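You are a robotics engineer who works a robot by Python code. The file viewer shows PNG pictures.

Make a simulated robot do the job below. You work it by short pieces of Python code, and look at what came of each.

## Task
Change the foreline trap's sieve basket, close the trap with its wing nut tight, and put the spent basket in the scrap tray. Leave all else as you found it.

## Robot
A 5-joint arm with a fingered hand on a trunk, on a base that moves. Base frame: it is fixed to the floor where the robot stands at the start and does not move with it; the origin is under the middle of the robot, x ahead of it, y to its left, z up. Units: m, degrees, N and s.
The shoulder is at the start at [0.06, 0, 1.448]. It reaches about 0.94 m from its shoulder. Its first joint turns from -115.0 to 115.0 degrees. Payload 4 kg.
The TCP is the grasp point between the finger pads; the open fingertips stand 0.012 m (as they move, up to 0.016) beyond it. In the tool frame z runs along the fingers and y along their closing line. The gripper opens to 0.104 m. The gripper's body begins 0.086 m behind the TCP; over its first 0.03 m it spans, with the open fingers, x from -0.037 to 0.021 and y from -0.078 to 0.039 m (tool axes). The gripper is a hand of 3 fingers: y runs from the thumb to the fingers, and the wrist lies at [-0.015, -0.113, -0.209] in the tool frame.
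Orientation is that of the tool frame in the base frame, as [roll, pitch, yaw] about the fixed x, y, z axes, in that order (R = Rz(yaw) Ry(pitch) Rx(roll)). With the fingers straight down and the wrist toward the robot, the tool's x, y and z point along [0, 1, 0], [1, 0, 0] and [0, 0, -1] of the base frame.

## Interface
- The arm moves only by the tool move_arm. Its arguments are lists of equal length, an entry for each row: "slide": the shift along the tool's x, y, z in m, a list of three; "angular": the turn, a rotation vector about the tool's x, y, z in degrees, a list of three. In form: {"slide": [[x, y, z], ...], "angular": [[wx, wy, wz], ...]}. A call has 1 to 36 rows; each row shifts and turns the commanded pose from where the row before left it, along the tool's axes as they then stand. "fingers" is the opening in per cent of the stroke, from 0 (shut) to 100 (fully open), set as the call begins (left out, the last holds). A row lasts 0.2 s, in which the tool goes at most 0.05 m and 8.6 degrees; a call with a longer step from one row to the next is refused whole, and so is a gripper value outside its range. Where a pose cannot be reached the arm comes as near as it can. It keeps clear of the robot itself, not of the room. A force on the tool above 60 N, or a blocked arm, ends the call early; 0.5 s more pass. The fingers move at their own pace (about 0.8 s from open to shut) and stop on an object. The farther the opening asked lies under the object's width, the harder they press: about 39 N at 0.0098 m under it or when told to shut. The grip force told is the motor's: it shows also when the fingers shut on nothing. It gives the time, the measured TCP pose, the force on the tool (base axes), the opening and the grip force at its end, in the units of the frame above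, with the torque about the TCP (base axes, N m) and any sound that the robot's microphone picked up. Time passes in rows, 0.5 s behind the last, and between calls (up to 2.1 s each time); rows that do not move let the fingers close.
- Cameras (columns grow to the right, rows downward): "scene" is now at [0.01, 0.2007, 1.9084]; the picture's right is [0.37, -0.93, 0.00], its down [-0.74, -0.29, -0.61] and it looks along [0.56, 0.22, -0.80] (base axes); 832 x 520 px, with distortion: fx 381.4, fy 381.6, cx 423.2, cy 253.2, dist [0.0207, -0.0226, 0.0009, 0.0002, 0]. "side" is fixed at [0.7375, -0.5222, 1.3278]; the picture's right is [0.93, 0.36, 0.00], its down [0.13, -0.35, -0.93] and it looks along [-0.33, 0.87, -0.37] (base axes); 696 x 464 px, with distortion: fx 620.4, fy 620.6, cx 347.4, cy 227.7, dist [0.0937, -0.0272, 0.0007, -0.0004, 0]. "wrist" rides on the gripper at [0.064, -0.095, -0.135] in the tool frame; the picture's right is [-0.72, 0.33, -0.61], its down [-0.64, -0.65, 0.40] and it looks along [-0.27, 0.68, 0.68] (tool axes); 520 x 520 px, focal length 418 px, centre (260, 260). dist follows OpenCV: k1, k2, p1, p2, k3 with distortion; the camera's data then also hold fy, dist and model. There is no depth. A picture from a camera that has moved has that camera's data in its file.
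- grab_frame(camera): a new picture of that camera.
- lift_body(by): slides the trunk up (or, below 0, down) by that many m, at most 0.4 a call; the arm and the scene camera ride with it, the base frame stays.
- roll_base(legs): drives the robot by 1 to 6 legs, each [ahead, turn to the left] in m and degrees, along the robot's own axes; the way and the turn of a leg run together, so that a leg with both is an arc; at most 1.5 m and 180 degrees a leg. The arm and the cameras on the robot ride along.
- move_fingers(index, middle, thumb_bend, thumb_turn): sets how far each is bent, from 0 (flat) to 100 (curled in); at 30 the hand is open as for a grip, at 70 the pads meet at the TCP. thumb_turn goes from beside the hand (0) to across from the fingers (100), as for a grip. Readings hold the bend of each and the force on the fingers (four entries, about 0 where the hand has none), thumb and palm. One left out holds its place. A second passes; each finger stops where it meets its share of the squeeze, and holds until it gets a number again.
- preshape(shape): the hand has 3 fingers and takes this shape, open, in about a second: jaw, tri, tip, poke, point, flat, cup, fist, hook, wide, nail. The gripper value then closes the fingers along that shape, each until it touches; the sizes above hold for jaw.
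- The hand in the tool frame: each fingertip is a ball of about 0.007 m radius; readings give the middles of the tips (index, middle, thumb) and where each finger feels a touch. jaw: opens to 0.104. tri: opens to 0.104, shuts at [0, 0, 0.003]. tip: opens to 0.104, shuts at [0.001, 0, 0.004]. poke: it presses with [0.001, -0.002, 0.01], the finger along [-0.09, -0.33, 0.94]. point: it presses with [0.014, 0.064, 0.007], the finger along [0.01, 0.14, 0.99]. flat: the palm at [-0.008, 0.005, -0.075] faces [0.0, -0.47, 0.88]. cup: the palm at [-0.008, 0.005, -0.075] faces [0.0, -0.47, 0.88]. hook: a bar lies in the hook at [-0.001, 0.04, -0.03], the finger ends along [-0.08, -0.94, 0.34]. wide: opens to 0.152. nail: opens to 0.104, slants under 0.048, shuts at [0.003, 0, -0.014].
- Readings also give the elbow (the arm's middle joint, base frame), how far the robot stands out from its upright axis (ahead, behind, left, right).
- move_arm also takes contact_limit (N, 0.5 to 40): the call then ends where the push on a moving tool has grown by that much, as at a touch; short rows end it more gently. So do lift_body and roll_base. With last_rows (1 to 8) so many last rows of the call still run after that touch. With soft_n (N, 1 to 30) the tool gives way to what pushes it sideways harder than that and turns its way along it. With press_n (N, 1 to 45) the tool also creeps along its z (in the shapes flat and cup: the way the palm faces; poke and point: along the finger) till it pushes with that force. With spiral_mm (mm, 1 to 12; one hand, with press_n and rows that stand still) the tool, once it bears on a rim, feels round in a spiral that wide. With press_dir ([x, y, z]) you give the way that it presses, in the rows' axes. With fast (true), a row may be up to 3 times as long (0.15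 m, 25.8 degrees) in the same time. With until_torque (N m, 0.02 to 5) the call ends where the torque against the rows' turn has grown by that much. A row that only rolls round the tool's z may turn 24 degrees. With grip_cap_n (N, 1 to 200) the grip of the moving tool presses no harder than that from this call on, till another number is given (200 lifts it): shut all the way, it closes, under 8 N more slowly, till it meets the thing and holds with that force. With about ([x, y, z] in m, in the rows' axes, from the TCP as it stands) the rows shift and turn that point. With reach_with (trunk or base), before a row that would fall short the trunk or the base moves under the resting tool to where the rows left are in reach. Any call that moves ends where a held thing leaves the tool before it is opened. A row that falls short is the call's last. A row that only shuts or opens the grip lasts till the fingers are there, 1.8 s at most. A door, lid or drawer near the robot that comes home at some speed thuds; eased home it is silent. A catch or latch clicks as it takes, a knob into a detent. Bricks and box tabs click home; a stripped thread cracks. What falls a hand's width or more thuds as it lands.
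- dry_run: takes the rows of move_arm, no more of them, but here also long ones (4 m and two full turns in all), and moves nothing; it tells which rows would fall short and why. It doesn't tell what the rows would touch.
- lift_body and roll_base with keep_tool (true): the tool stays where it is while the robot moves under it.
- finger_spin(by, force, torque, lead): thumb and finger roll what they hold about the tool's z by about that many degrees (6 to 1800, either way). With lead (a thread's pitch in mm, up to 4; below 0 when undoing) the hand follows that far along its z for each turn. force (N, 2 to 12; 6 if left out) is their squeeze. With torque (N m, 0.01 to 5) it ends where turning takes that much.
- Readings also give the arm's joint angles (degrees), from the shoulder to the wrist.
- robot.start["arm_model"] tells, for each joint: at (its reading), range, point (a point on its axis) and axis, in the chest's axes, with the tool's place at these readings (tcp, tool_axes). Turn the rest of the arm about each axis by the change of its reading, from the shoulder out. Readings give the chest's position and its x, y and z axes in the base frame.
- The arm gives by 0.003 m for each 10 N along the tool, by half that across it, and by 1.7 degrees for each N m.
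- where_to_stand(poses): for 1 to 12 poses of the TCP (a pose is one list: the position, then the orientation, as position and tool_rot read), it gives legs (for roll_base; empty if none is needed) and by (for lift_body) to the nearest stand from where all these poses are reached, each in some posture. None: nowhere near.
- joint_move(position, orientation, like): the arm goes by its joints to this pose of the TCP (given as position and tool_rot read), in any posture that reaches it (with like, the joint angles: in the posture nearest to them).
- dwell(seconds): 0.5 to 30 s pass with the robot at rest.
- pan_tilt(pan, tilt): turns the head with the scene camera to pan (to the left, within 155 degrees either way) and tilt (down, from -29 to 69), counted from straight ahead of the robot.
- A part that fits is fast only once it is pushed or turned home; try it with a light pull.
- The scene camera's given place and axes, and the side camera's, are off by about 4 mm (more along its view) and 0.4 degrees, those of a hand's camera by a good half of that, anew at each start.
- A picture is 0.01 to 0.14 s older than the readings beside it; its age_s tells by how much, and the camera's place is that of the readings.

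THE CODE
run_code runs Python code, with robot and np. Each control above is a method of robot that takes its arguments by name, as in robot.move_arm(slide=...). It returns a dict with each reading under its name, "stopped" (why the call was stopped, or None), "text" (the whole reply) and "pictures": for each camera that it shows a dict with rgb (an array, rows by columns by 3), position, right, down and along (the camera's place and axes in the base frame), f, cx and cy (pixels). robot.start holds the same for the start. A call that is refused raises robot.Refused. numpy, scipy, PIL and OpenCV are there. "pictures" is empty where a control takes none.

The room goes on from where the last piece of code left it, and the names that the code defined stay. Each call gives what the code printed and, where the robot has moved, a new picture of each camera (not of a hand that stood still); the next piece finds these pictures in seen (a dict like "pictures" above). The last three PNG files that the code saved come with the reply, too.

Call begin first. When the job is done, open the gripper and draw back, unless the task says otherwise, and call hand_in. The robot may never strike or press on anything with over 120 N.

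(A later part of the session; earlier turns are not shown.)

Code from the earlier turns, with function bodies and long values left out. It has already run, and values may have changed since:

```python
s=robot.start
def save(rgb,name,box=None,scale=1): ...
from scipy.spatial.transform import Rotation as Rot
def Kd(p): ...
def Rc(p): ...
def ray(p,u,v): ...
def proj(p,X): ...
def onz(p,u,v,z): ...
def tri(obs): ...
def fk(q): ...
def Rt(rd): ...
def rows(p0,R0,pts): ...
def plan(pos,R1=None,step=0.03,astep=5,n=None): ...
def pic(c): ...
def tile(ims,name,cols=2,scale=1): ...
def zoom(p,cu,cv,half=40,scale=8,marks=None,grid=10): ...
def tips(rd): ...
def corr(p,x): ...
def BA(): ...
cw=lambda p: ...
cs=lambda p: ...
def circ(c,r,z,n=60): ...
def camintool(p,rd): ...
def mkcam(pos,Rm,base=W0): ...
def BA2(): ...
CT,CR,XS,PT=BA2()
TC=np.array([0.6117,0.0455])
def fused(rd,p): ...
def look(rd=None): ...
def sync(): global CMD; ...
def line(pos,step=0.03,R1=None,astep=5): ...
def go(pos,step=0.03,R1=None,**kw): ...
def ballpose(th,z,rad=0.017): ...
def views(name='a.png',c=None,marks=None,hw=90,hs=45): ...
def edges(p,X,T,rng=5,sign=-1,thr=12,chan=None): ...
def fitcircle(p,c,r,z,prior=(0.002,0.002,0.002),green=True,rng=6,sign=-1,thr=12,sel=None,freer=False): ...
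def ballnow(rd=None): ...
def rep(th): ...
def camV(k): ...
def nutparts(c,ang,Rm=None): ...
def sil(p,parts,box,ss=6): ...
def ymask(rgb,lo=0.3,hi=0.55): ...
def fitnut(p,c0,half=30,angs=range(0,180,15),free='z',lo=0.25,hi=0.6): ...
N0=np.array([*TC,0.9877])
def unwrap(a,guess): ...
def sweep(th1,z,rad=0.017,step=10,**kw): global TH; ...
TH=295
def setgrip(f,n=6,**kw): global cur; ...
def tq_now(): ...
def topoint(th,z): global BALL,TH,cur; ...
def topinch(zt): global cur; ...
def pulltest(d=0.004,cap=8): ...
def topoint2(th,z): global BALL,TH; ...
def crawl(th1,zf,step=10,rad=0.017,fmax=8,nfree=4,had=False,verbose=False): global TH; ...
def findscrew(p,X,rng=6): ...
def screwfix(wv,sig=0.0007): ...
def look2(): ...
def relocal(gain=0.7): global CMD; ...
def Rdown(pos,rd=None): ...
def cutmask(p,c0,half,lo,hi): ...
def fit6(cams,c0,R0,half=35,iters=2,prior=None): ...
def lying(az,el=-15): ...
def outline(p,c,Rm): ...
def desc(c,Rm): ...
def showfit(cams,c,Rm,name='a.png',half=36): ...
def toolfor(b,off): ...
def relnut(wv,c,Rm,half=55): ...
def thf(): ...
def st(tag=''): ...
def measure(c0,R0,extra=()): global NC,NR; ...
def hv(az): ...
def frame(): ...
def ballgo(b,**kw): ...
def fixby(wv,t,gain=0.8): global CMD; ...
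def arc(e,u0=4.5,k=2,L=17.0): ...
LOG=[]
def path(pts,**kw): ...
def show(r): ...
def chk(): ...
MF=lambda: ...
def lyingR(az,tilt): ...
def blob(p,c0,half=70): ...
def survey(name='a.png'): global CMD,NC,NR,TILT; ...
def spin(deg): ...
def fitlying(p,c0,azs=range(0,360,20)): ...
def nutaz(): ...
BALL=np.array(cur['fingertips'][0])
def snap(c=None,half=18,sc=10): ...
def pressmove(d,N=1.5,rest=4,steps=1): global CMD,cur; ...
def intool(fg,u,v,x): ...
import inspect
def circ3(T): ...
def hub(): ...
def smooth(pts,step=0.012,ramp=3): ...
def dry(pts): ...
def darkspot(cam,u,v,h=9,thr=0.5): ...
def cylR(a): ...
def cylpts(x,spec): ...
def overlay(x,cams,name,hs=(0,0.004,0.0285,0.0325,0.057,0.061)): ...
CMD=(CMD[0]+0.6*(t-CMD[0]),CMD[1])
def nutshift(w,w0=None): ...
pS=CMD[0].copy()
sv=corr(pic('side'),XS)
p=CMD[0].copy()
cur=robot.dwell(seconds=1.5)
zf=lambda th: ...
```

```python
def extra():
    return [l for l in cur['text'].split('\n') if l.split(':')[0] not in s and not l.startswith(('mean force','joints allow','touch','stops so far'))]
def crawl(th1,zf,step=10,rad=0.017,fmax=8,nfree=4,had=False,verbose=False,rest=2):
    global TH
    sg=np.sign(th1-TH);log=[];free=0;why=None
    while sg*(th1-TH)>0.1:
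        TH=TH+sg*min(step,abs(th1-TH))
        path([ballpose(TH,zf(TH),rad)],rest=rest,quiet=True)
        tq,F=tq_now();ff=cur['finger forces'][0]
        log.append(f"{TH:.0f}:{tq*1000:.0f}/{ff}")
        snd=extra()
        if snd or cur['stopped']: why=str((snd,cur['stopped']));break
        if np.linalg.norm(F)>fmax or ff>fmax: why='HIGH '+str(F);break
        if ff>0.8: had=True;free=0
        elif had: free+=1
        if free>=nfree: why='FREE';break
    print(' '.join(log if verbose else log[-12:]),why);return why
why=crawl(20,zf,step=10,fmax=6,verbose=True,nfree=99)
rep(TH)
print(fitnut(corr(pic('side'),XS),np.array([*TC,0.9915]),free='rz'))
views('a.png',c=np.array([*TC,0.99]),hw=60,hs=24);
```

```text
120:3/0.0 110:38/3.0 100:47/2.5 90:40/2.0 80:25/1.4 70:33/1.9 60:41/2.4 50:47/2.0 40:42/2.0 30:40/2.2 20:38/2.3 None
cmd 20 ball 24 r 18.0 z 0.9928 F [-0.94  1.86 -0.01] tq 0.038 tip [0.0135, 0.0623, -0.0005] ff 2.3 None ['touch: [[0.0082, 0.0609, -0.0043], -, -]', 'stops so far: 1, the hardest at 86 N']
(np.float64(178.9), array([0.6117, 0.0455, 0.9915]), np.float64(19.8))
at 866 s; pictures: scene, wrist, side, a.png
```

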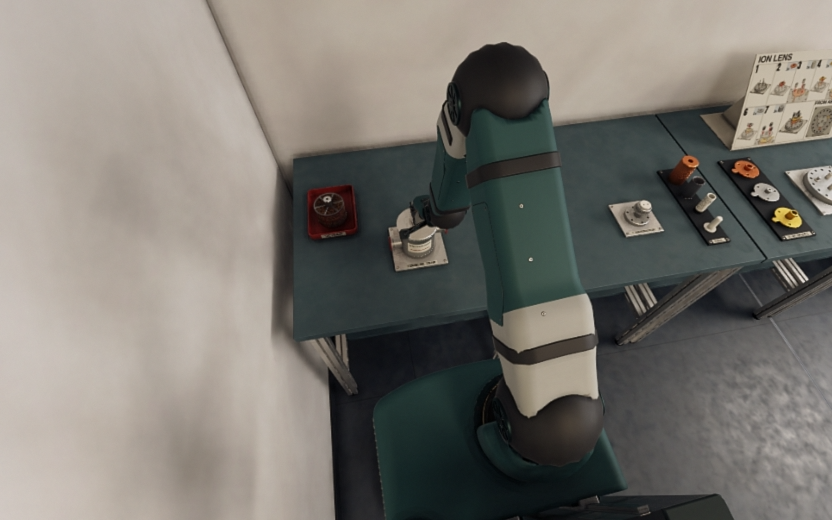

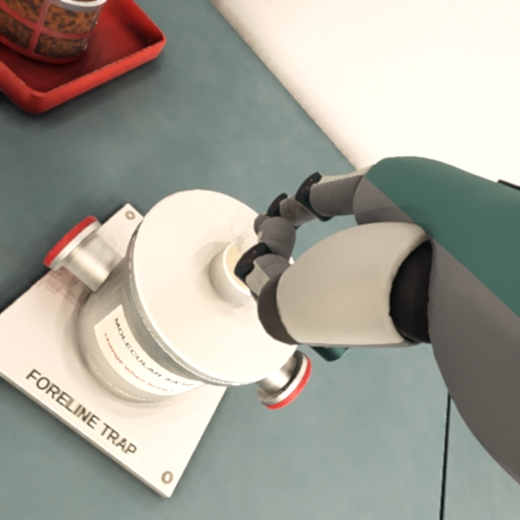

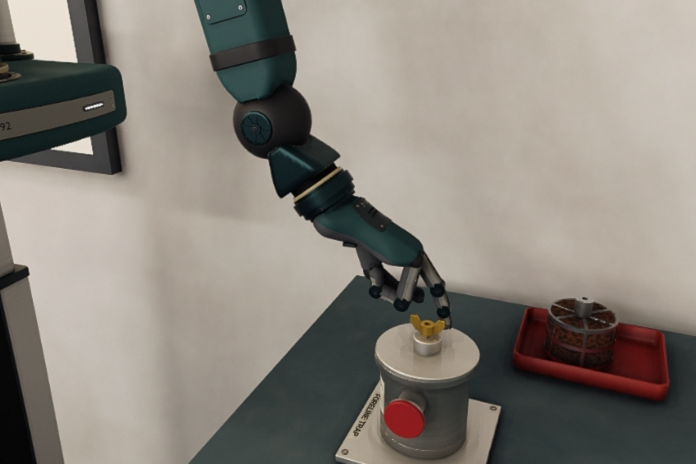

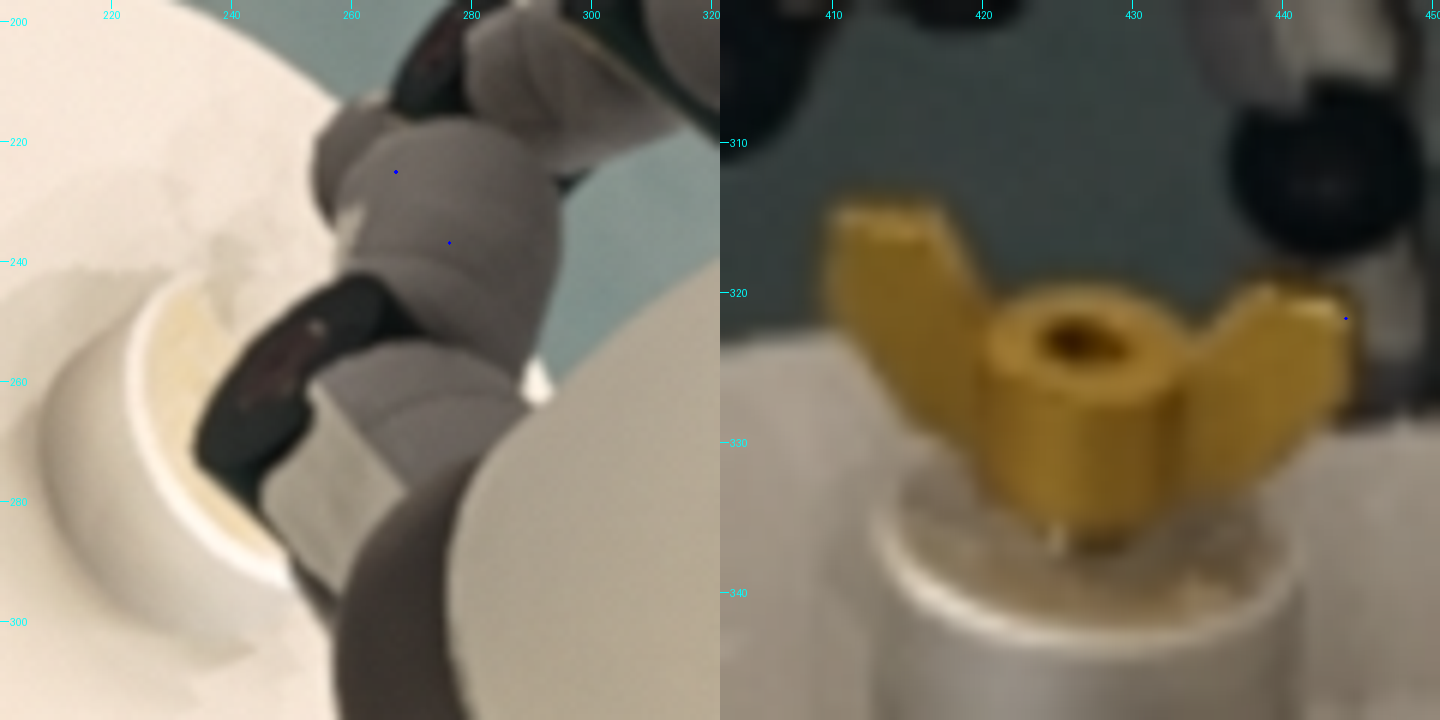

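```python
for k in range(3):
    why=crawl(TH-360,zf,step=15,rad=0.0163,fmax=5.5,verbose=True,nfree=3,had=True)
    rep(TH)
    print('nut',fitnut(corr(pic('side'),XS),np.array([*TC,0.990]),free='rz'))
    if why: break
    relocal(0.5)
views('a.png',c=np.array([*TC,0.99]),hw=60,hs=24);
```

```text
5:40/1.9 -10:42/2.5 -25:38/2.6 -40:43/2.6 -55:48/2.5 -70:50/2.2 -85:46/1.9 -100:52/2.2 -115:45/2.2 -130:45/2.3 -145:40/2.0 -160:38/2.6 -175:56/3.4 -190:68/4.1 -205:47/2.3 -220:32/2.3 -235:50/3.5 -250:61/2.6 -265:25/1.9 -280:37/2.1 -295:30/1.6 -310:44/2.2 -325:44/2.1 -340:30/1.9 None
cmd -340 ball 23 r 18.0 z 0.9934 F [-0.7   1.54  0.03] tq 0.030 tip [0.0132, 0.0635, 0.0003] ff 1.9 None ['touch: [[0.0071, 0.0632, -0.0027], -, -]', 'stops so far: 1, the hardest at 86 N']
nut (np.float64(179.7), array([0.6116, 0.0455, 0.9905]), np.float64(25.1))
true-CMD [0.0003 0.002  0.0015] screws 2 [-0.4 -0.1  0.3  0.2] rot err [-0.28 -0.09  0.55]
-355:40/2.0 -370:47/2.4 -385:48/2.4 -400:47/1.7 -415:43/2.3 -430:42/1.6 -445:39/2.2 -460:46/1.9 -475:48/2.0 -490:42/2.1 -505:47/2.2 -520:39/2.0 -535:52/2.9 -550:69/4.0 -565:58/2.5 -580:38/2.5 -595:53/3.6 -610:69/3.0 -625:33/2.4 -640:32/2.0 -655:38/2.2 -670:38/2.3 -685:45/2.4 -700:40/2.4 None
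cmd -700 ball 20 r 16.6 z 0.9919 F [-1.11  2.17  0.16] tq 0.040 tip [0.0136, 0.0635, -0.0001] ff 2.4 None ['touch: [[0.0075, 0.0621, -0.0028], -, -]', 'stops so far: 1, the hardest at 86 N']
nut (np.float64(174.3), array([0.6115, 0.0454, 0.9892]), np.float64(30.4))
true-CMD [0.0002 0.0009 0.0016] screws 2 [-0.5  0.   0.5 -0. ] rot err [-0.11  0.14  0.36]
-715:46/2.4 -730:42/2.6 -745:44/2.7 -760:39/2.2 -775:43/2.4 -790:41/2.2 -805:41/2.0 -820:48/2.1 -835:49/2.0 -850:38/1.7 -865:45/2.1 -880:32/2.0 -895:50/2.5 -910:61/3.3 -925:57/2.8 -940:43/2.5 -955:45/3.6 -970:71/4.6 -985:45/2.3 -1000:34/2.0 -1015:27/1.6 -1030:51/2.7 -1045:41/2.4 -1060:43/2.4 None
cmd -1060 ball 17 r 16.9 z 0.9918 F [-0.29  2.56  0.02] tq 0.043 tip [0.0132, 0.0641, -0.0004] ff 2.4 None ['touch: [[0.0079, 0.0623, -0.0039], -, -]', 'stops so far: 1, the hardest at 86 N']
nut (np.float64(169.0), array([0.6115, 0.0454, 0.9879]), np.float64(32.8))
true-CMD [-0.0005 -0.0003  0.002 ] screws 2 [-0.4 -0.2  0.4  0.4] rot err [ 0.16 -0.07 -0.12]
at 928 s; pictures: scene, wrist, side, a.png
```

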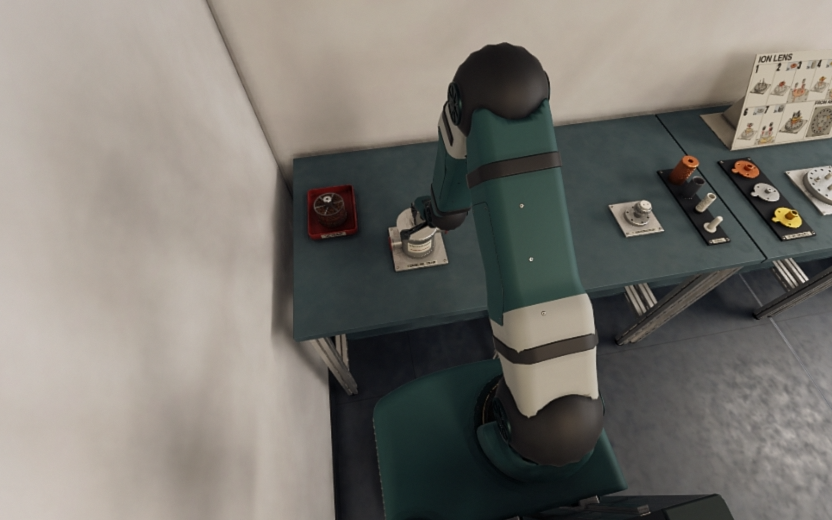

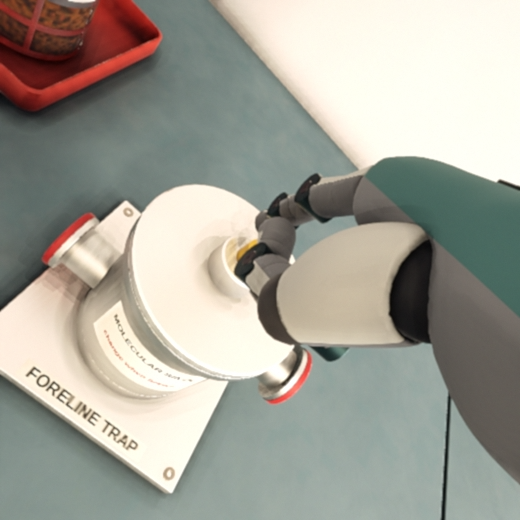

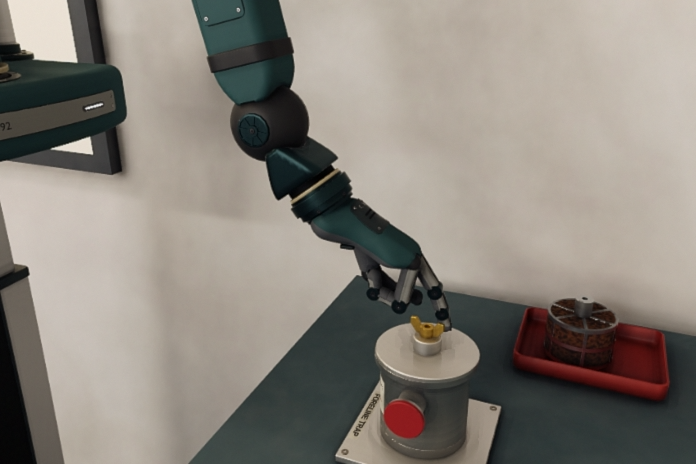

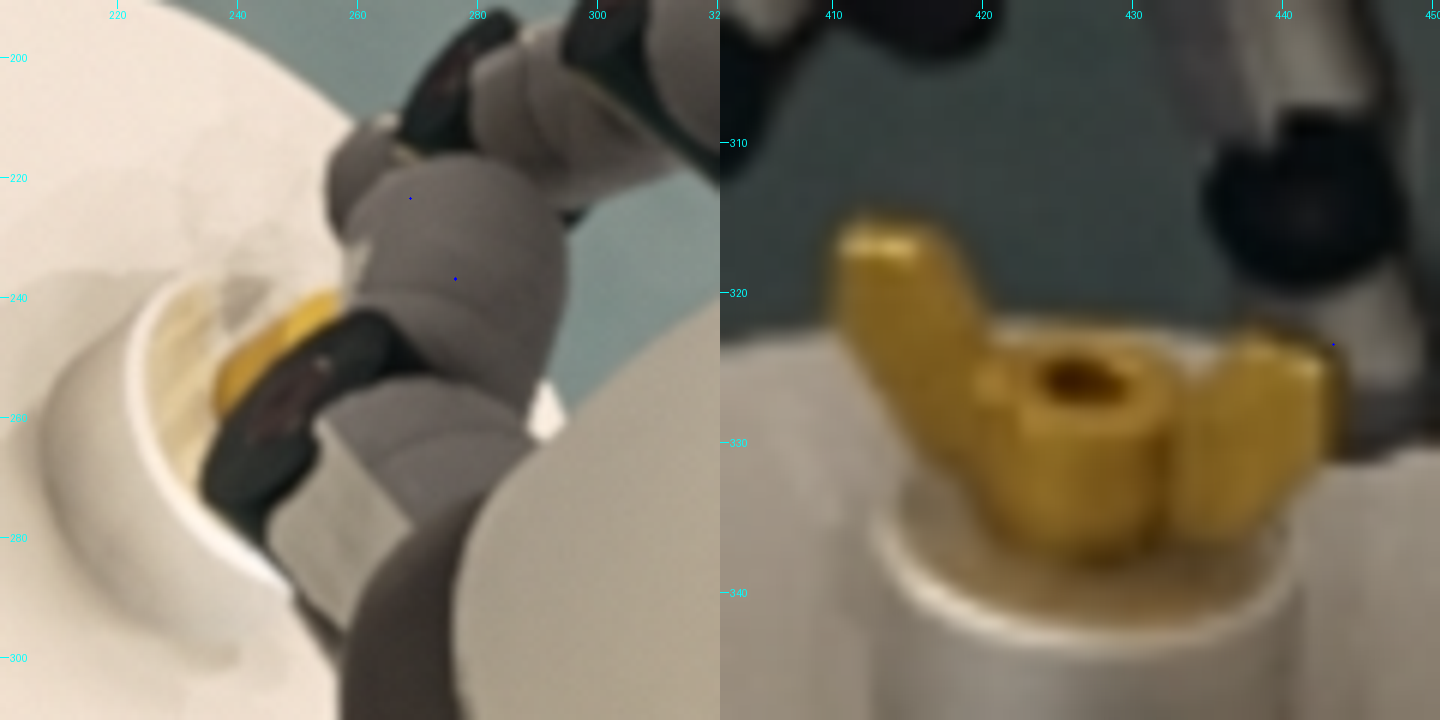

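```python
relocal(0.6)
def crawl2(th1,zf,step=8,rad=0.0163,tmax=0.1,fmax=9,rest=3,pics=False):
    global TH
    why=None
    while TH-th1>0.1:
        TH=TH-min(step,TH-th1)
        path([ballpose(TH,zf(TH),rad)],rest=rest,quiet=True)
        tq,F=tq_now();ff=cur['finger forces'][0];a,rr,z=ballnow()
        nut=fitnut(corr(pic('side'),XS),np.array([*TC,0.9875]),free='rz') if pics else None
        print(f"{TH:.0f} ({TH%360:.0f}) ball {a%360:.0f} r {rr*1000:.1f} z {z:.4f} tq {tq:.3f} ff {ff} F {F}",(nut[0],nut[1][2].round(4)) if nut else '',extra() or '')
        if extra() or cur['stopped']: why='EVENT';break
        if tq>tmax or np.linalg.norm(F)>fmax or ff>fmax: why='HIGH';break
    print(why);return why
zf2=lambda th:0.9890
why=crawl2(-1380,zf2,step=10,tmax=0.095,fmax=7)
print('nut',fitnut(corr(pic('side'),XS),np.array([*TC,0.988]),free='rz'))
views('a.png',c=np.array([*TC,0.99]),hw=60,hs=24);
```

```text
true-CMD [-0.0002 -0.0002  0.001 ] screws 2 [-0.4 -0.2  0.4  0.4] rot err [ 0.12 -0.05 -0.09]
-1070 (10) ball 4 r 16.8 z 0.9903 tq 0.039 ff 2.5 F [-0.63  2.3   0.81]  
-1080 (0) ball 0 r 18.4 z 0.9903 tq 0.049 ff 2.4 F [0.19 2.67 0.66]  
-1090 (350) ball 347 r 18.1 z 0.9899 tq 0.052 ff 2.5 F [0.23 2.88 0.14]  
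-1100 (340) ball 339 r 18.6 z 0.9890 tq 0.042 ff 2.2 F [0.56 2.23 0.6 ]  
-1110 (330) ball 331 r 17.1 z 0.9889 tq 0.042 ff 2.4 F [0.7  2.45 0.43]  
-1120 (320) ball 315 r 18.2 z 0.9901 tq 0.038 ff 2.3 F [1.13 1.83 0.17]  
-1130 (310) ball 307 r 18.8 z 0.9907 tq 0.047 ff 2.0 F [1.71 1.87 0.1 ]  
-1140 (300) ball 300 r 19.8 z 0.9888 tq 0.039 ff 2.3 F [1.72 1.01 0.03]  
-1150 (290) ball 291 r 19.1 z 0.9884 tq 0.039 ff 2.3 F [1.9  0.81 0.16]  
-1160 (280) ball 285 r 19.6 z 0.9895 tq 0.055 ff 2.3 F [2.67 0.86 0.78]  
-1170 (270) ball 274 r 18.8 z 0.9892 tq 0.041 ff 2.2 F [2.16 0.38 0.36]  
-1180 (260) ball 265 r 19.4 z 0.9885 tq 0.046 ff 2.3 F [ 2.36 -0.21  0.41]  
-1190 (250) ball 258 r 18.2 z 0.9887 tq 0.034 ff 2.1 F [ 1.69 -0.97  1.39]  
-1200 (240) ball 245 r 20.4 z 0.9878 tq 0.044 ff 2.2 F [ 1.79 -1.25 -0.62]  
-1210 (230) ball 242 r 18.1 z 0.9882 tq 0.027 ff 1.0 F [ 0.97 -1.33  0.25]  
-1220 (220) ball 232 r 17.4 z 0.9889 tq 0.038 ff 2.0 F [ 1.46 -1.67 -0.43]  
-1230 (210) ball 221 r 16.0 z 0.9889 tq 0.040 ff 2.3 F [ 1.32 -2.18 -0.34]  
-1240 (200) ball 213 r 16.5 z 0.9883 tq 0.044 ff 2.3 F [ 1.28 -2.37 -0.22]  
-1250 (190) ball 203 r 16.0 z 0.9893 tq 0.046 ff 2.5 F [ 1.11 -2.64  0.49]  
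-1260 (180) ball 197 r 17.0 z 0.9888 tq 0.059 ff 3.4 F [ 0.97 -3.34 -0.06]  
-1270 (170) ball 194 r 15.6 z 0.9892 tq 0.071 ff 4.0 F [ 0.17 -4.67 -0.05]  
-1280 (160) ball 175 r 14.3 z 0.9878 tq 0.059 ff 3.3 F [-0.67 -4.13  0.33]  
-1290 (150) ball 166 r 15.8 z 0.9893 tq 0.047 ff 2.8 F [-1.86 -2.56  0.27]  
-1300 (140) ball 154 r 14.7 z 0.9875 tq 0.036 ff 2.7 F [-1.81 -1.82 -0.4 ]  
-1310 (130) ball 142 r 14.2 z 0.9888 tq 0.047 ff 3.1 F [-3.33 -1.55 -0.34]  
-1320 (120) ball 138 r 14.1 z 0.9901 tq 0.067 ff 4.5 F [-4.39 -2.46  1.12]  
-1330 (110) ball 128 r 14.1 z 0.9873 tq 0.096 ff 7.3 F [-6.29 -2.98  1.72]  
HIGH
nut (np.float64(88.0), array([0.6113, 0.0453, 0.9871]), np.float64(22.2))
at 955 s; pictures: scene, wrist, side, a.png
```

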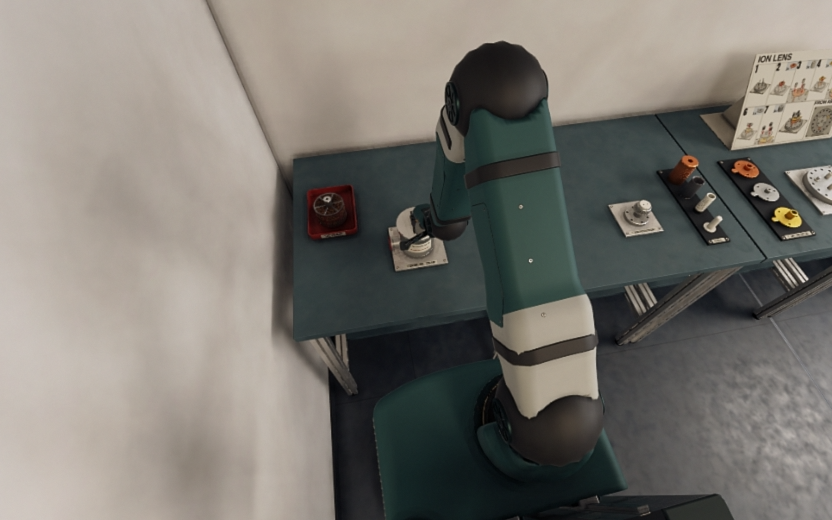

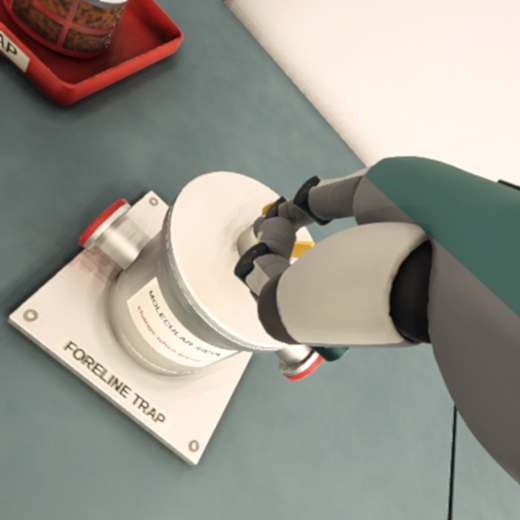

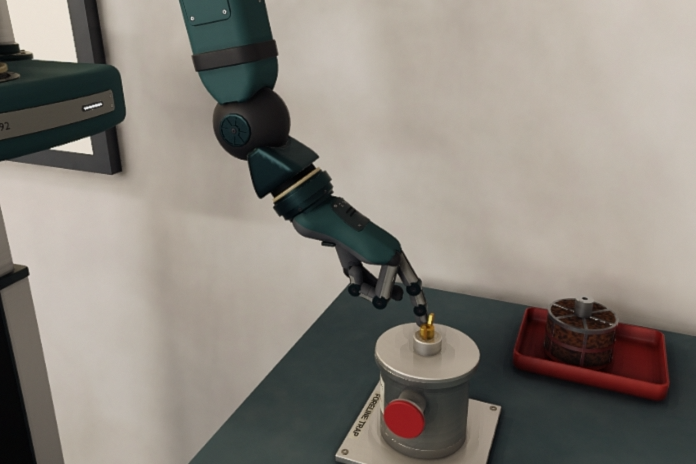

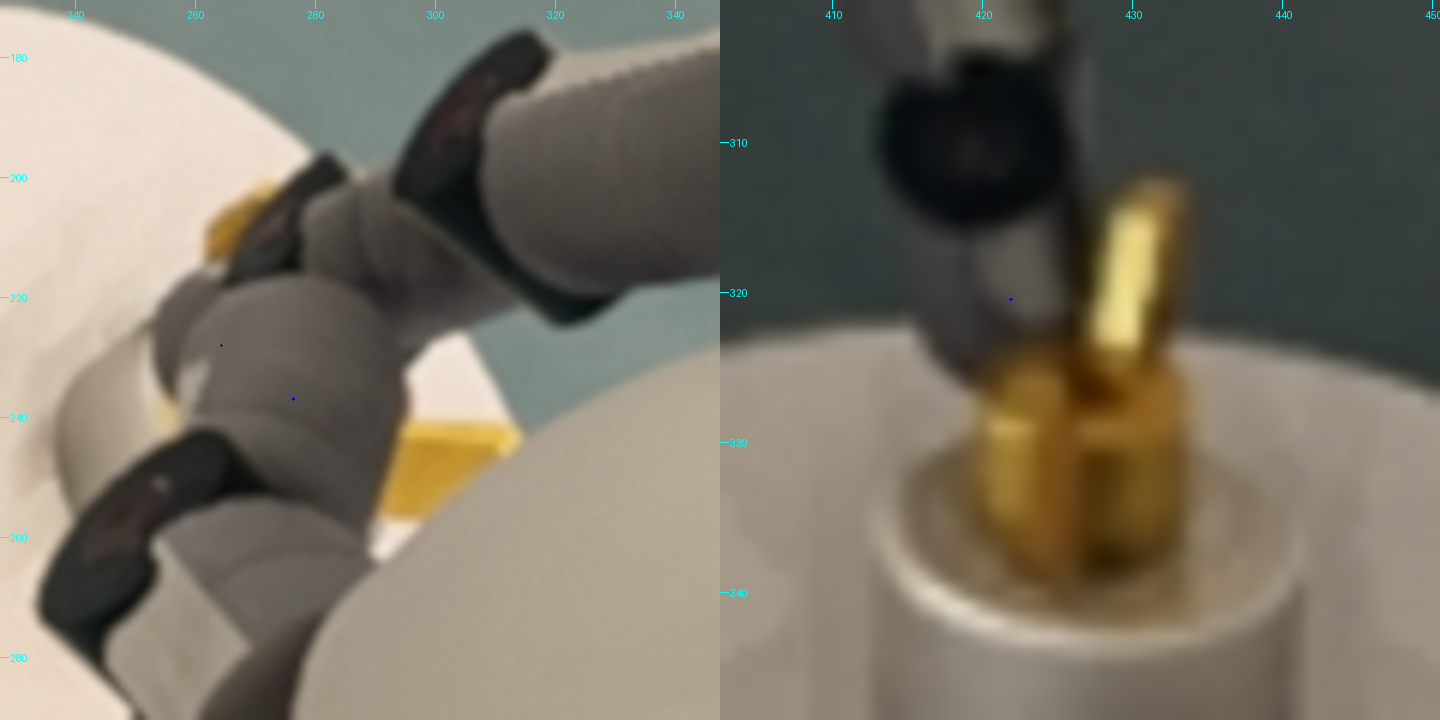

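```python
def nutnow():
    a,c,e=fitnut(corr(pic('side'),XS),np.array([*TC,0.9873]),free='rz');return a,round(c[2],4)
def wingball(wa,along,gap,z):
    u=np.array([np.cos(np.radians(wa)),np.sin(np.radians(wa))]);n=np.array([-u[1],u[0]])  # n: counter-clockwise side
    return np.r_[np.array(TC)+along*u+gap*n,z]
def line_(tag=''):
    tq,F=tq_now();a,rr,z=ballnow();T=cur.get('touch');tp=None
    if T and T[0]:
        Rm=Rot.from_euler('xyz',cur['tool_rot'],degrees=True).as_matrix();tp=np.array(cur['position'])+Rm@np.array(T[0]);tp=(tp-np.r_[TC,0]).round(4)
    print(tag,f"ball {a%360:.0f} r {rr*1000:.1f} z {z:.4f} tq {tq:.3f} ff {cur['finger forces'][0]} F {F} touch {tp} bend {cur['bend'][0]} nut",nutnow(),extra() or '');return tq,F
ballgo(wingball(88,0.013,0.011,0.9895),step=0.002,rest=3,quiet=True);line_('back')
relocal(0.7)
ballgo(wingball(88,0.016,0.0105,0.9895),step=0.002,rest=3,quiet=True);line_('out')
for g in np.arange(0.009,-0.0031,-0.001):
    ballgo(wingball(88,0.016,g,0.9895),rest=3,quiet=True);tq,F=line_(f'gap {g*1000:.0f}')
    if tq>0.15 or np.linalg.norm(F)>10 or extra() or cur['stopped']: break
views('a.png',c=np.array([*TC,0.99]),hw=60,hs=24);
```

```text
back ball 139 r 14.2 z 0.9874 tq -0.004 ff 0.1 F [-0.77  1.01 -0.09] touch None bend 30.0 nut (np.float64(73.0), np.float64(0.9871)) 
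true-CMD [ 0.0005 -0.0024 -0.0011] screws 3 [-0.1 -0.1 -0.5 -0.1  0.4  0. ] rot err [-0.09 -0.11 -0.15]
out ball 122 r 18.6 z 0.9916 tq 0.004 ff 0.0 F [-0.25  0.04  0.1 ] touch None bend 29.0 nut (np.float64(73.5), np.float64(0.9874)) 
gap 9 ball 117 r 16.7 z 0.9899 tq -0.003 ff 0.0 F [ 0.25 -0.12  0.06] touch None bend 29.0 nut (np.float64(73.8), np.float64(0.9874)) 
gap 8 ball 114 r 16.8 z 0.9912 tq 0.004 ff 0.1 F [-0.23 -0.1   0.15] touch None bend 29.0 nut (np.float64(74.0), np.float64(0.9874)) 
gap 7 ball 111 r 17.1 z 0.9904 tq 0.004 ff 0.0 F [-0.13 -0.26  0.07] touch None bend 29.0 nut (np.float64(74.2), np.float64(0.9874)) 
gap 6 ball 106 r 16.5 z 0.9902 tq 0.005 ff 0.3 F [-0.33  0.09  0.07] touch None bend 29.0 nut (np.float64(74.2), np.float64(0.9874)) 
gap 5 ball 110 r 16.8 z 0.9906 tq 0.013 ff 1.3 F [-0.85  0.13  0.25] touch [0.0015 0.0135 0.9945] bend 30.0 nut (np.float64(74.4), np.float64(0.9874)) 
gap 4 ball 111 r 17.3 z 0.9908 tq 0.045 ff 2.9 F [-2.79  0.06  0.22] touch [0.0012 0.0121 0.994 ] bend 30.0 nut (np.float64(74.5), np.float64(0.9874)) 
gap 3 ball 108 r 17.8 z 0.9891 tq 0.068 ff 4.1 F [-4.07  0.07  1.01] touch [0.0017 0.0138 0.9924] bend 29.0 nut (np.float64(72.4), np.float64(0.9873)) 
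gap 2 ball 105 r 16.3 z 0.9893 tq 0.080 ff 3.9 F [-5.06 -0.18  0.53] touch [0.0022 0.0119 0.9931] bend 29.0 nut (np.float64(67.7), np.float64(0.9873)) 
gap 1 ball 94 r 15.8 z 0.9902 tq 0.079 ff 4.4 F [-5.01  0.03  0.35] touch [0.0059 0.0137 0.9908] bend 28.0 nut (np.float64(63.2), np.float64(0.9873)) 
gap 0 ball 92 r 18.1 z 0.9902 tq 0.091 ff 4.5 F [-5.05  0.59 -0.23] touch [0.007  0.0143 0.992 ] bend 29.0 nut (np.float64(61.3), np.float64(0.9873)) 
gap -1 ball 91 r 18.2 z 0.9903 tq 0.076 ff 4.3 F [-4.18  0.96 -0.59] touch [0.0067 0.014  0.9916] bend 29.0 nut (np.float64(61.4), np.float64(0.9873)) 
gap -2 ball 90 r 16.7 z 0.9893 tq 0.086 ff 5.0 F [-5.16  0.63  0.15] touch [0.0071 0.0139 0.9894] bend 28.0 nut (np.float64(57.2), np.float64(0.9873)) 
gap -3 ball 84 r 18.8 z 0.9902 tq 0.098 ff 4.3 F [-5.08  1.56 -0.37] touch [0.0094 0.0149 0.9927] bend 29.0 nut (np.float64(54.8), np.float64(0.9872))
at 972 s; pictures: scene, wrist, side, a.png
```

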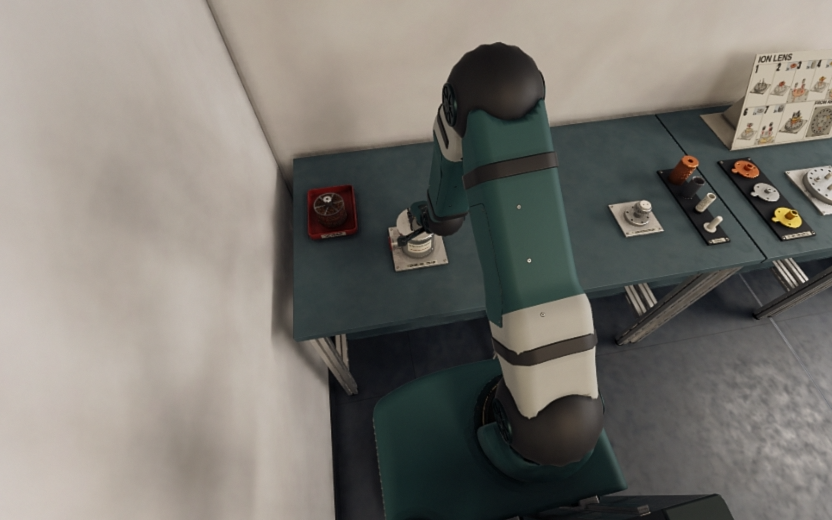

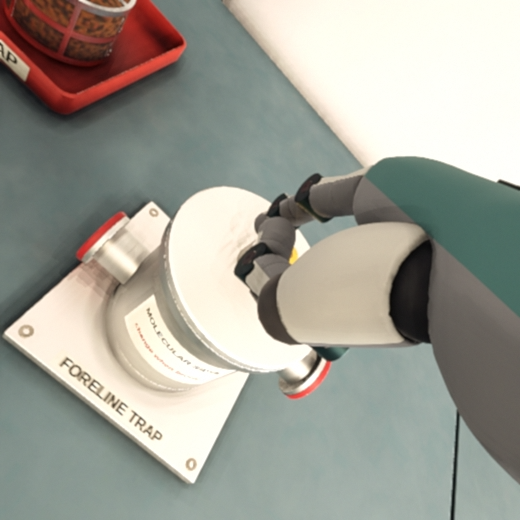

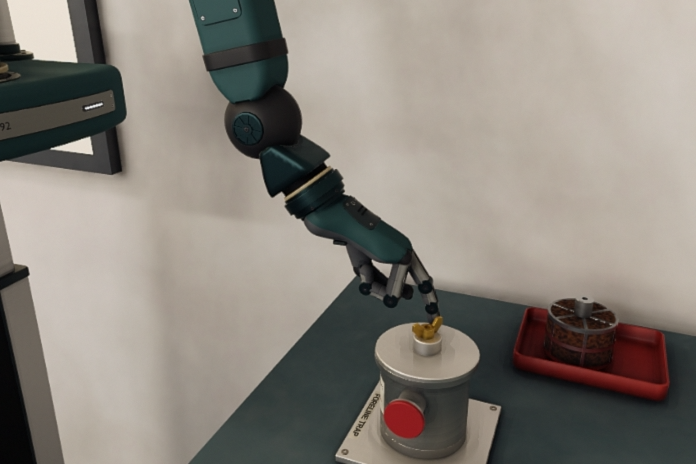

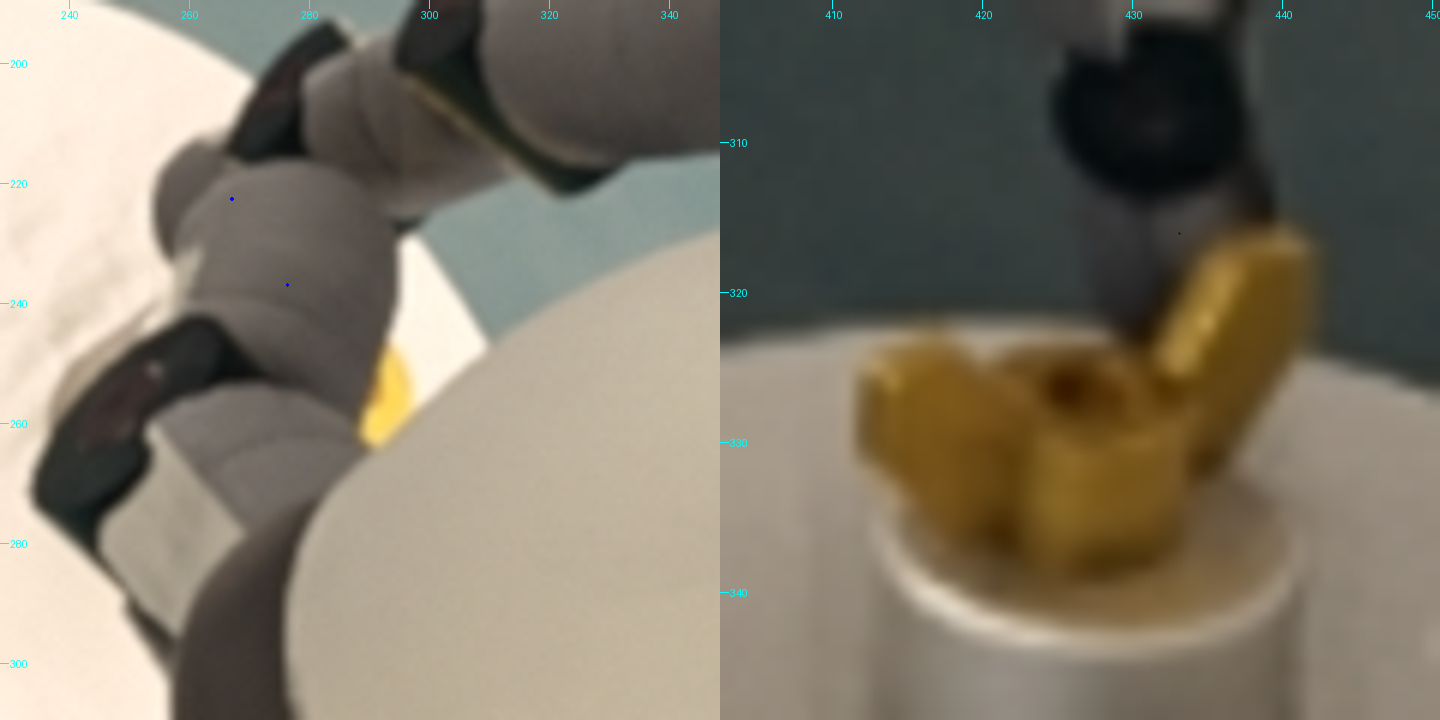

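```python
import ast
def parse(tx):
    d={}
    for l in tx.split('\n'):
        k,_,v=l.partition(': ')
        try: d[k]=ast.literal_eval(v)
        except Exception: d[k]=v
    return d
L=[parse(x) for x in LOG];print(len(L),L[0].get('t'))
n=0
for d in L:
    if d.get('t',0)>400: break
    if 'fingertips' not in d: continue
    Rm=Rot.from_euler('xyz',d['tool_rot'],degrees=True).as_matrix();b=np.array(d['position'])+Rm@np.array(d['fingertips'][0])-np.r_[TC,0]
    if np.linalg.norm(b[:2])>0.03: continue
    F=np.array(d.get('mean force',d['wrist_force']))
    print(d['t'],d['shape'],f"ang {np.degrees(np.arctan2(b[1],b[0]))%360:.0f} r {np.linalg.norm(b[:2])*1000:.1f} z {b[2]:.4f} tq {b[0]*F[1]-b[1]*F[0]:.3f}",F,d['finger forces'][0]);n+=1
    if n>60: break
```

```text
338 434.1
at 972 s; pictures: none, as the robot has not moved
```

```python
TH=77-1440
zf2=lambda th:0.9892
why=crawl2(-1440-30,zf2,step=6,rad=0.0165,tmax=0.17,fmax=11,pics=True)
views('a.png',c=np.array([*TC,0.99]),hw=60,hs=24);
```

```text
-1369 (71) ball 84 r 17.6 z 0.9918 tq 0.099 ff 4.4 F [-5.47  1.73  0.56] (np.float64(51.9), np.float64(0.9871)) 
-1375 (65) ball 74 r 17.8 z 0.9897 tq 0.094 ff 5.4 F [-4.99  1.86  0.69] (np.float64(50.1), np.float64(0.987)) 
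-1381 (59) ball 75 r 17.9 z 0.9898 tq 0.116 ff 5.9 F [-6.02  2.62  0.78] (np.float64(47.6), np.float64(0.9871)) 
-1387 (53) ball 64 r 17.8 z 0.9886 tq 0.129 ff 6.0 F [-6.67  2.85  0.45] (np.float64(43.1), np.float64(0.9872)) 
-1393 (47) ball 58 r 17.9 z 0.9893 tq 0.138 ff 6.5 F [-6.8   3.66 -0.24] (np.float64(40.1), np.float64(0.9872)) 
-1399 (41) ball 30 r 22.9 z 0.9936 tq 0.069 ff 4.6 F [-2.47  2.07  0.13] (np.float64(36.8), np.float64(0.987)) 
-1405 (35) ball 28 r 22.2 z 0.9917 tq -0.016 ff 9.9 F [7.03 2.94 2.64] (np.float64(37.6), np.float64(0.9869)) 
-1411 (29) ball 31 r 21.1 z 0.9929 tq -0.009 ff 12.6 F [9.67 5.36 2.95] (np.float64(38.2), np.float64(0.9869)) 
HIGH
at 982 s; pictures: scene, wrist, side, a.png
```

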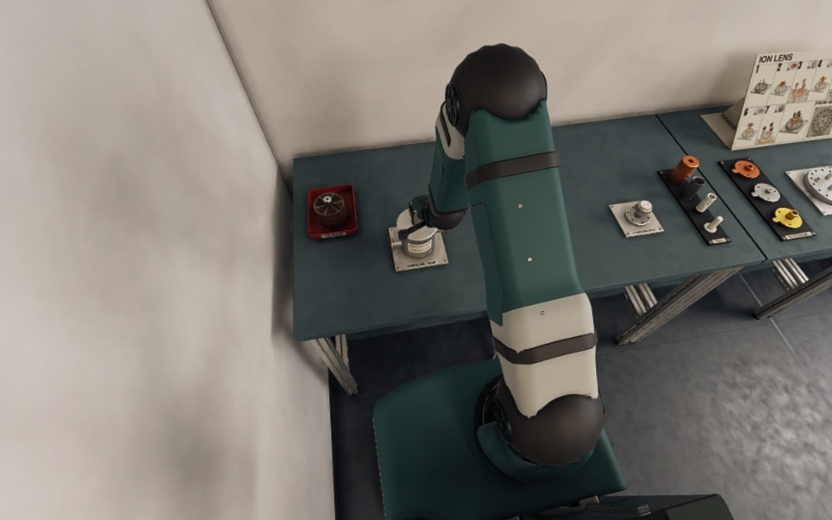

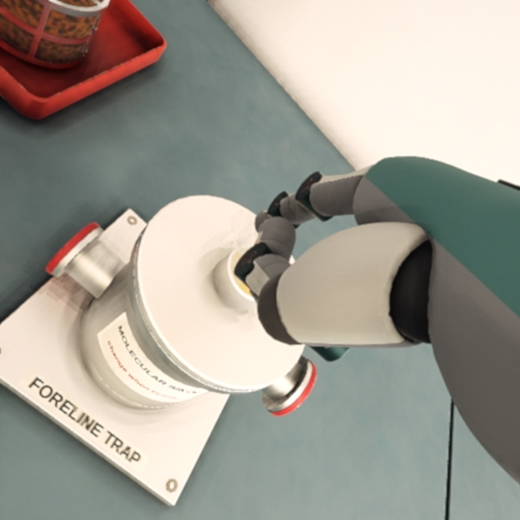

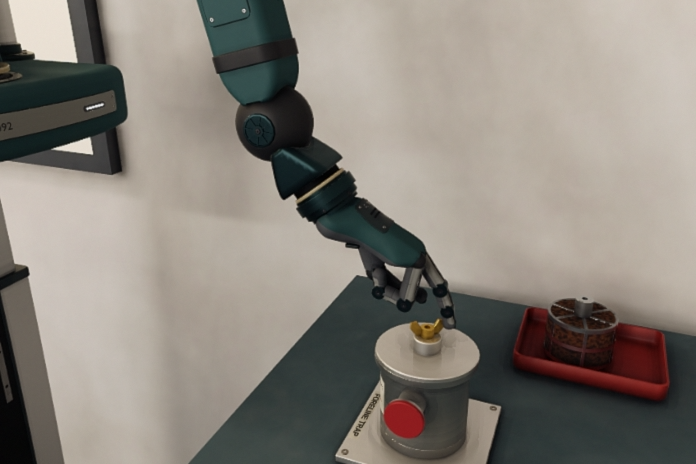

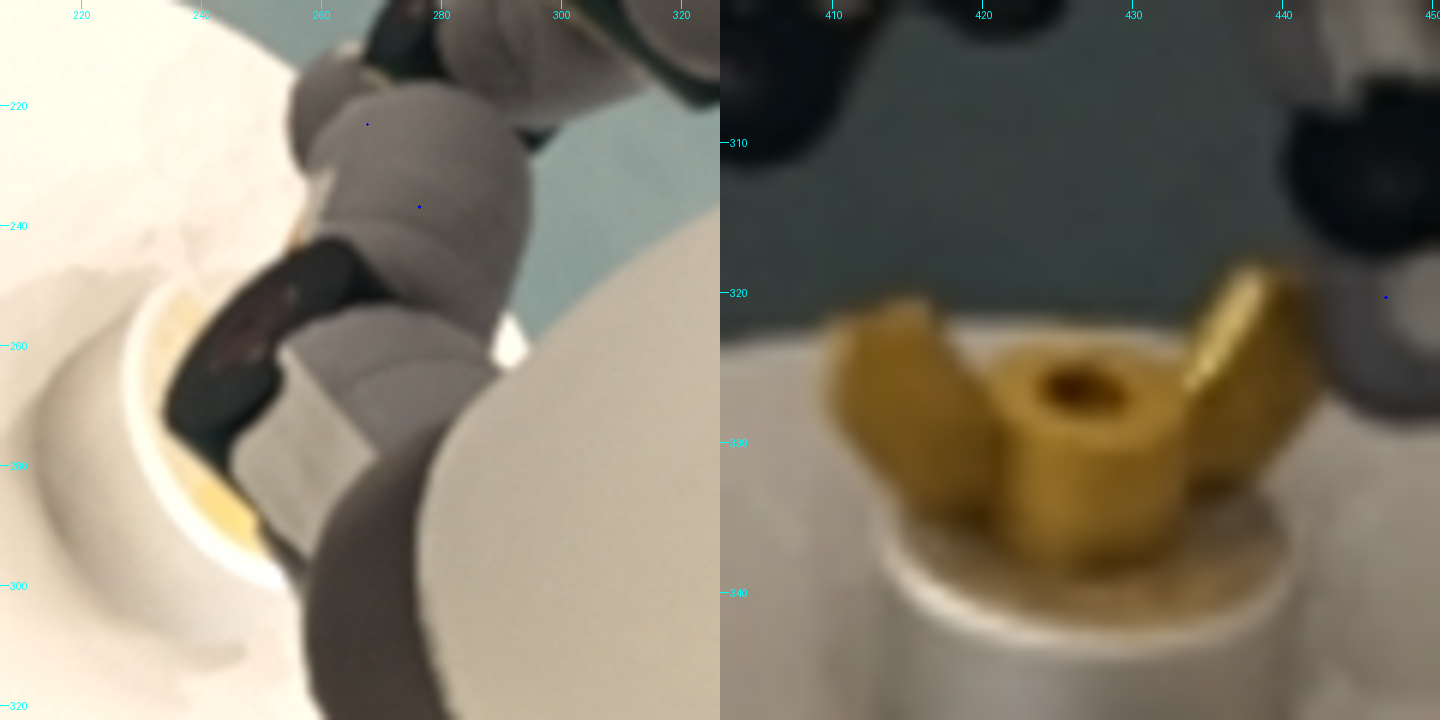

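```python
b=CMD[0]+CMD[1]@BALL;u=np.array([np.cos(np.radians(29)),np.sin(np.radians(29)),0])
ballgo(b+0.013*u,step=0.004,rest=2);b=CMD[0]+CMD[1]@BALL
ballgo(b+[0,0,0.025],step=0.008,rest=3);chk()
print(cur['fingertips'],BALL,nutnow())
S0=corr(robot.start['pictures']['side'],XS) if 'pictures' in robot.start else None
sv=corr(pic('side'),XS)
tile([zoom(S0,427,335,half=30,scale=12,grid=10),zoom(sv,427,335,half=30,scale=12,grid=10)],'a.png')
print(fitnut(S0,np.array([*TC,0.9873]),free='rz'))
```

```text
stop: None | t 983.4 pos [0.5756, 0.0435, 0.9904] rot [179.9, -0.3, 92.5] F [4.58, 2.2, 2.15] T [-0.01, -0.11, 0.05] open 0.096 grip 0.1 ff [3.2, 0.0, 0.0, 0.0, 0.1, 0.0]
    ['touch: [[0.0104, 0.0517, -0.0002], -, -]']
stop: None | t 985.6 pos [0.5752, 0.0422, 1.0149] rot [-179.8, -0.2, 92.8] F [-0.18, -0.27, 0.03] T [0.01, -0.05, 0.01] open 0.0001 grip 0.0 ff [0.1, 0.1, 0.1, 0.1, 0.1, 0.0]
[[0.0152, 0.0628, 0.0004], [-0.0102, -0.0073, -0.0585], [0.0168, 0.0306, -0.0263]] [ 0.0138  0.0627 -0.0002] (np.float64(37.0), np.float64(0.9873))
(np.float64(88.9), array([0.6116, 0.0455, 0.9871]), np.float64(15.0))
at 986 s; pictures: scene, wrist, side, a.png
```

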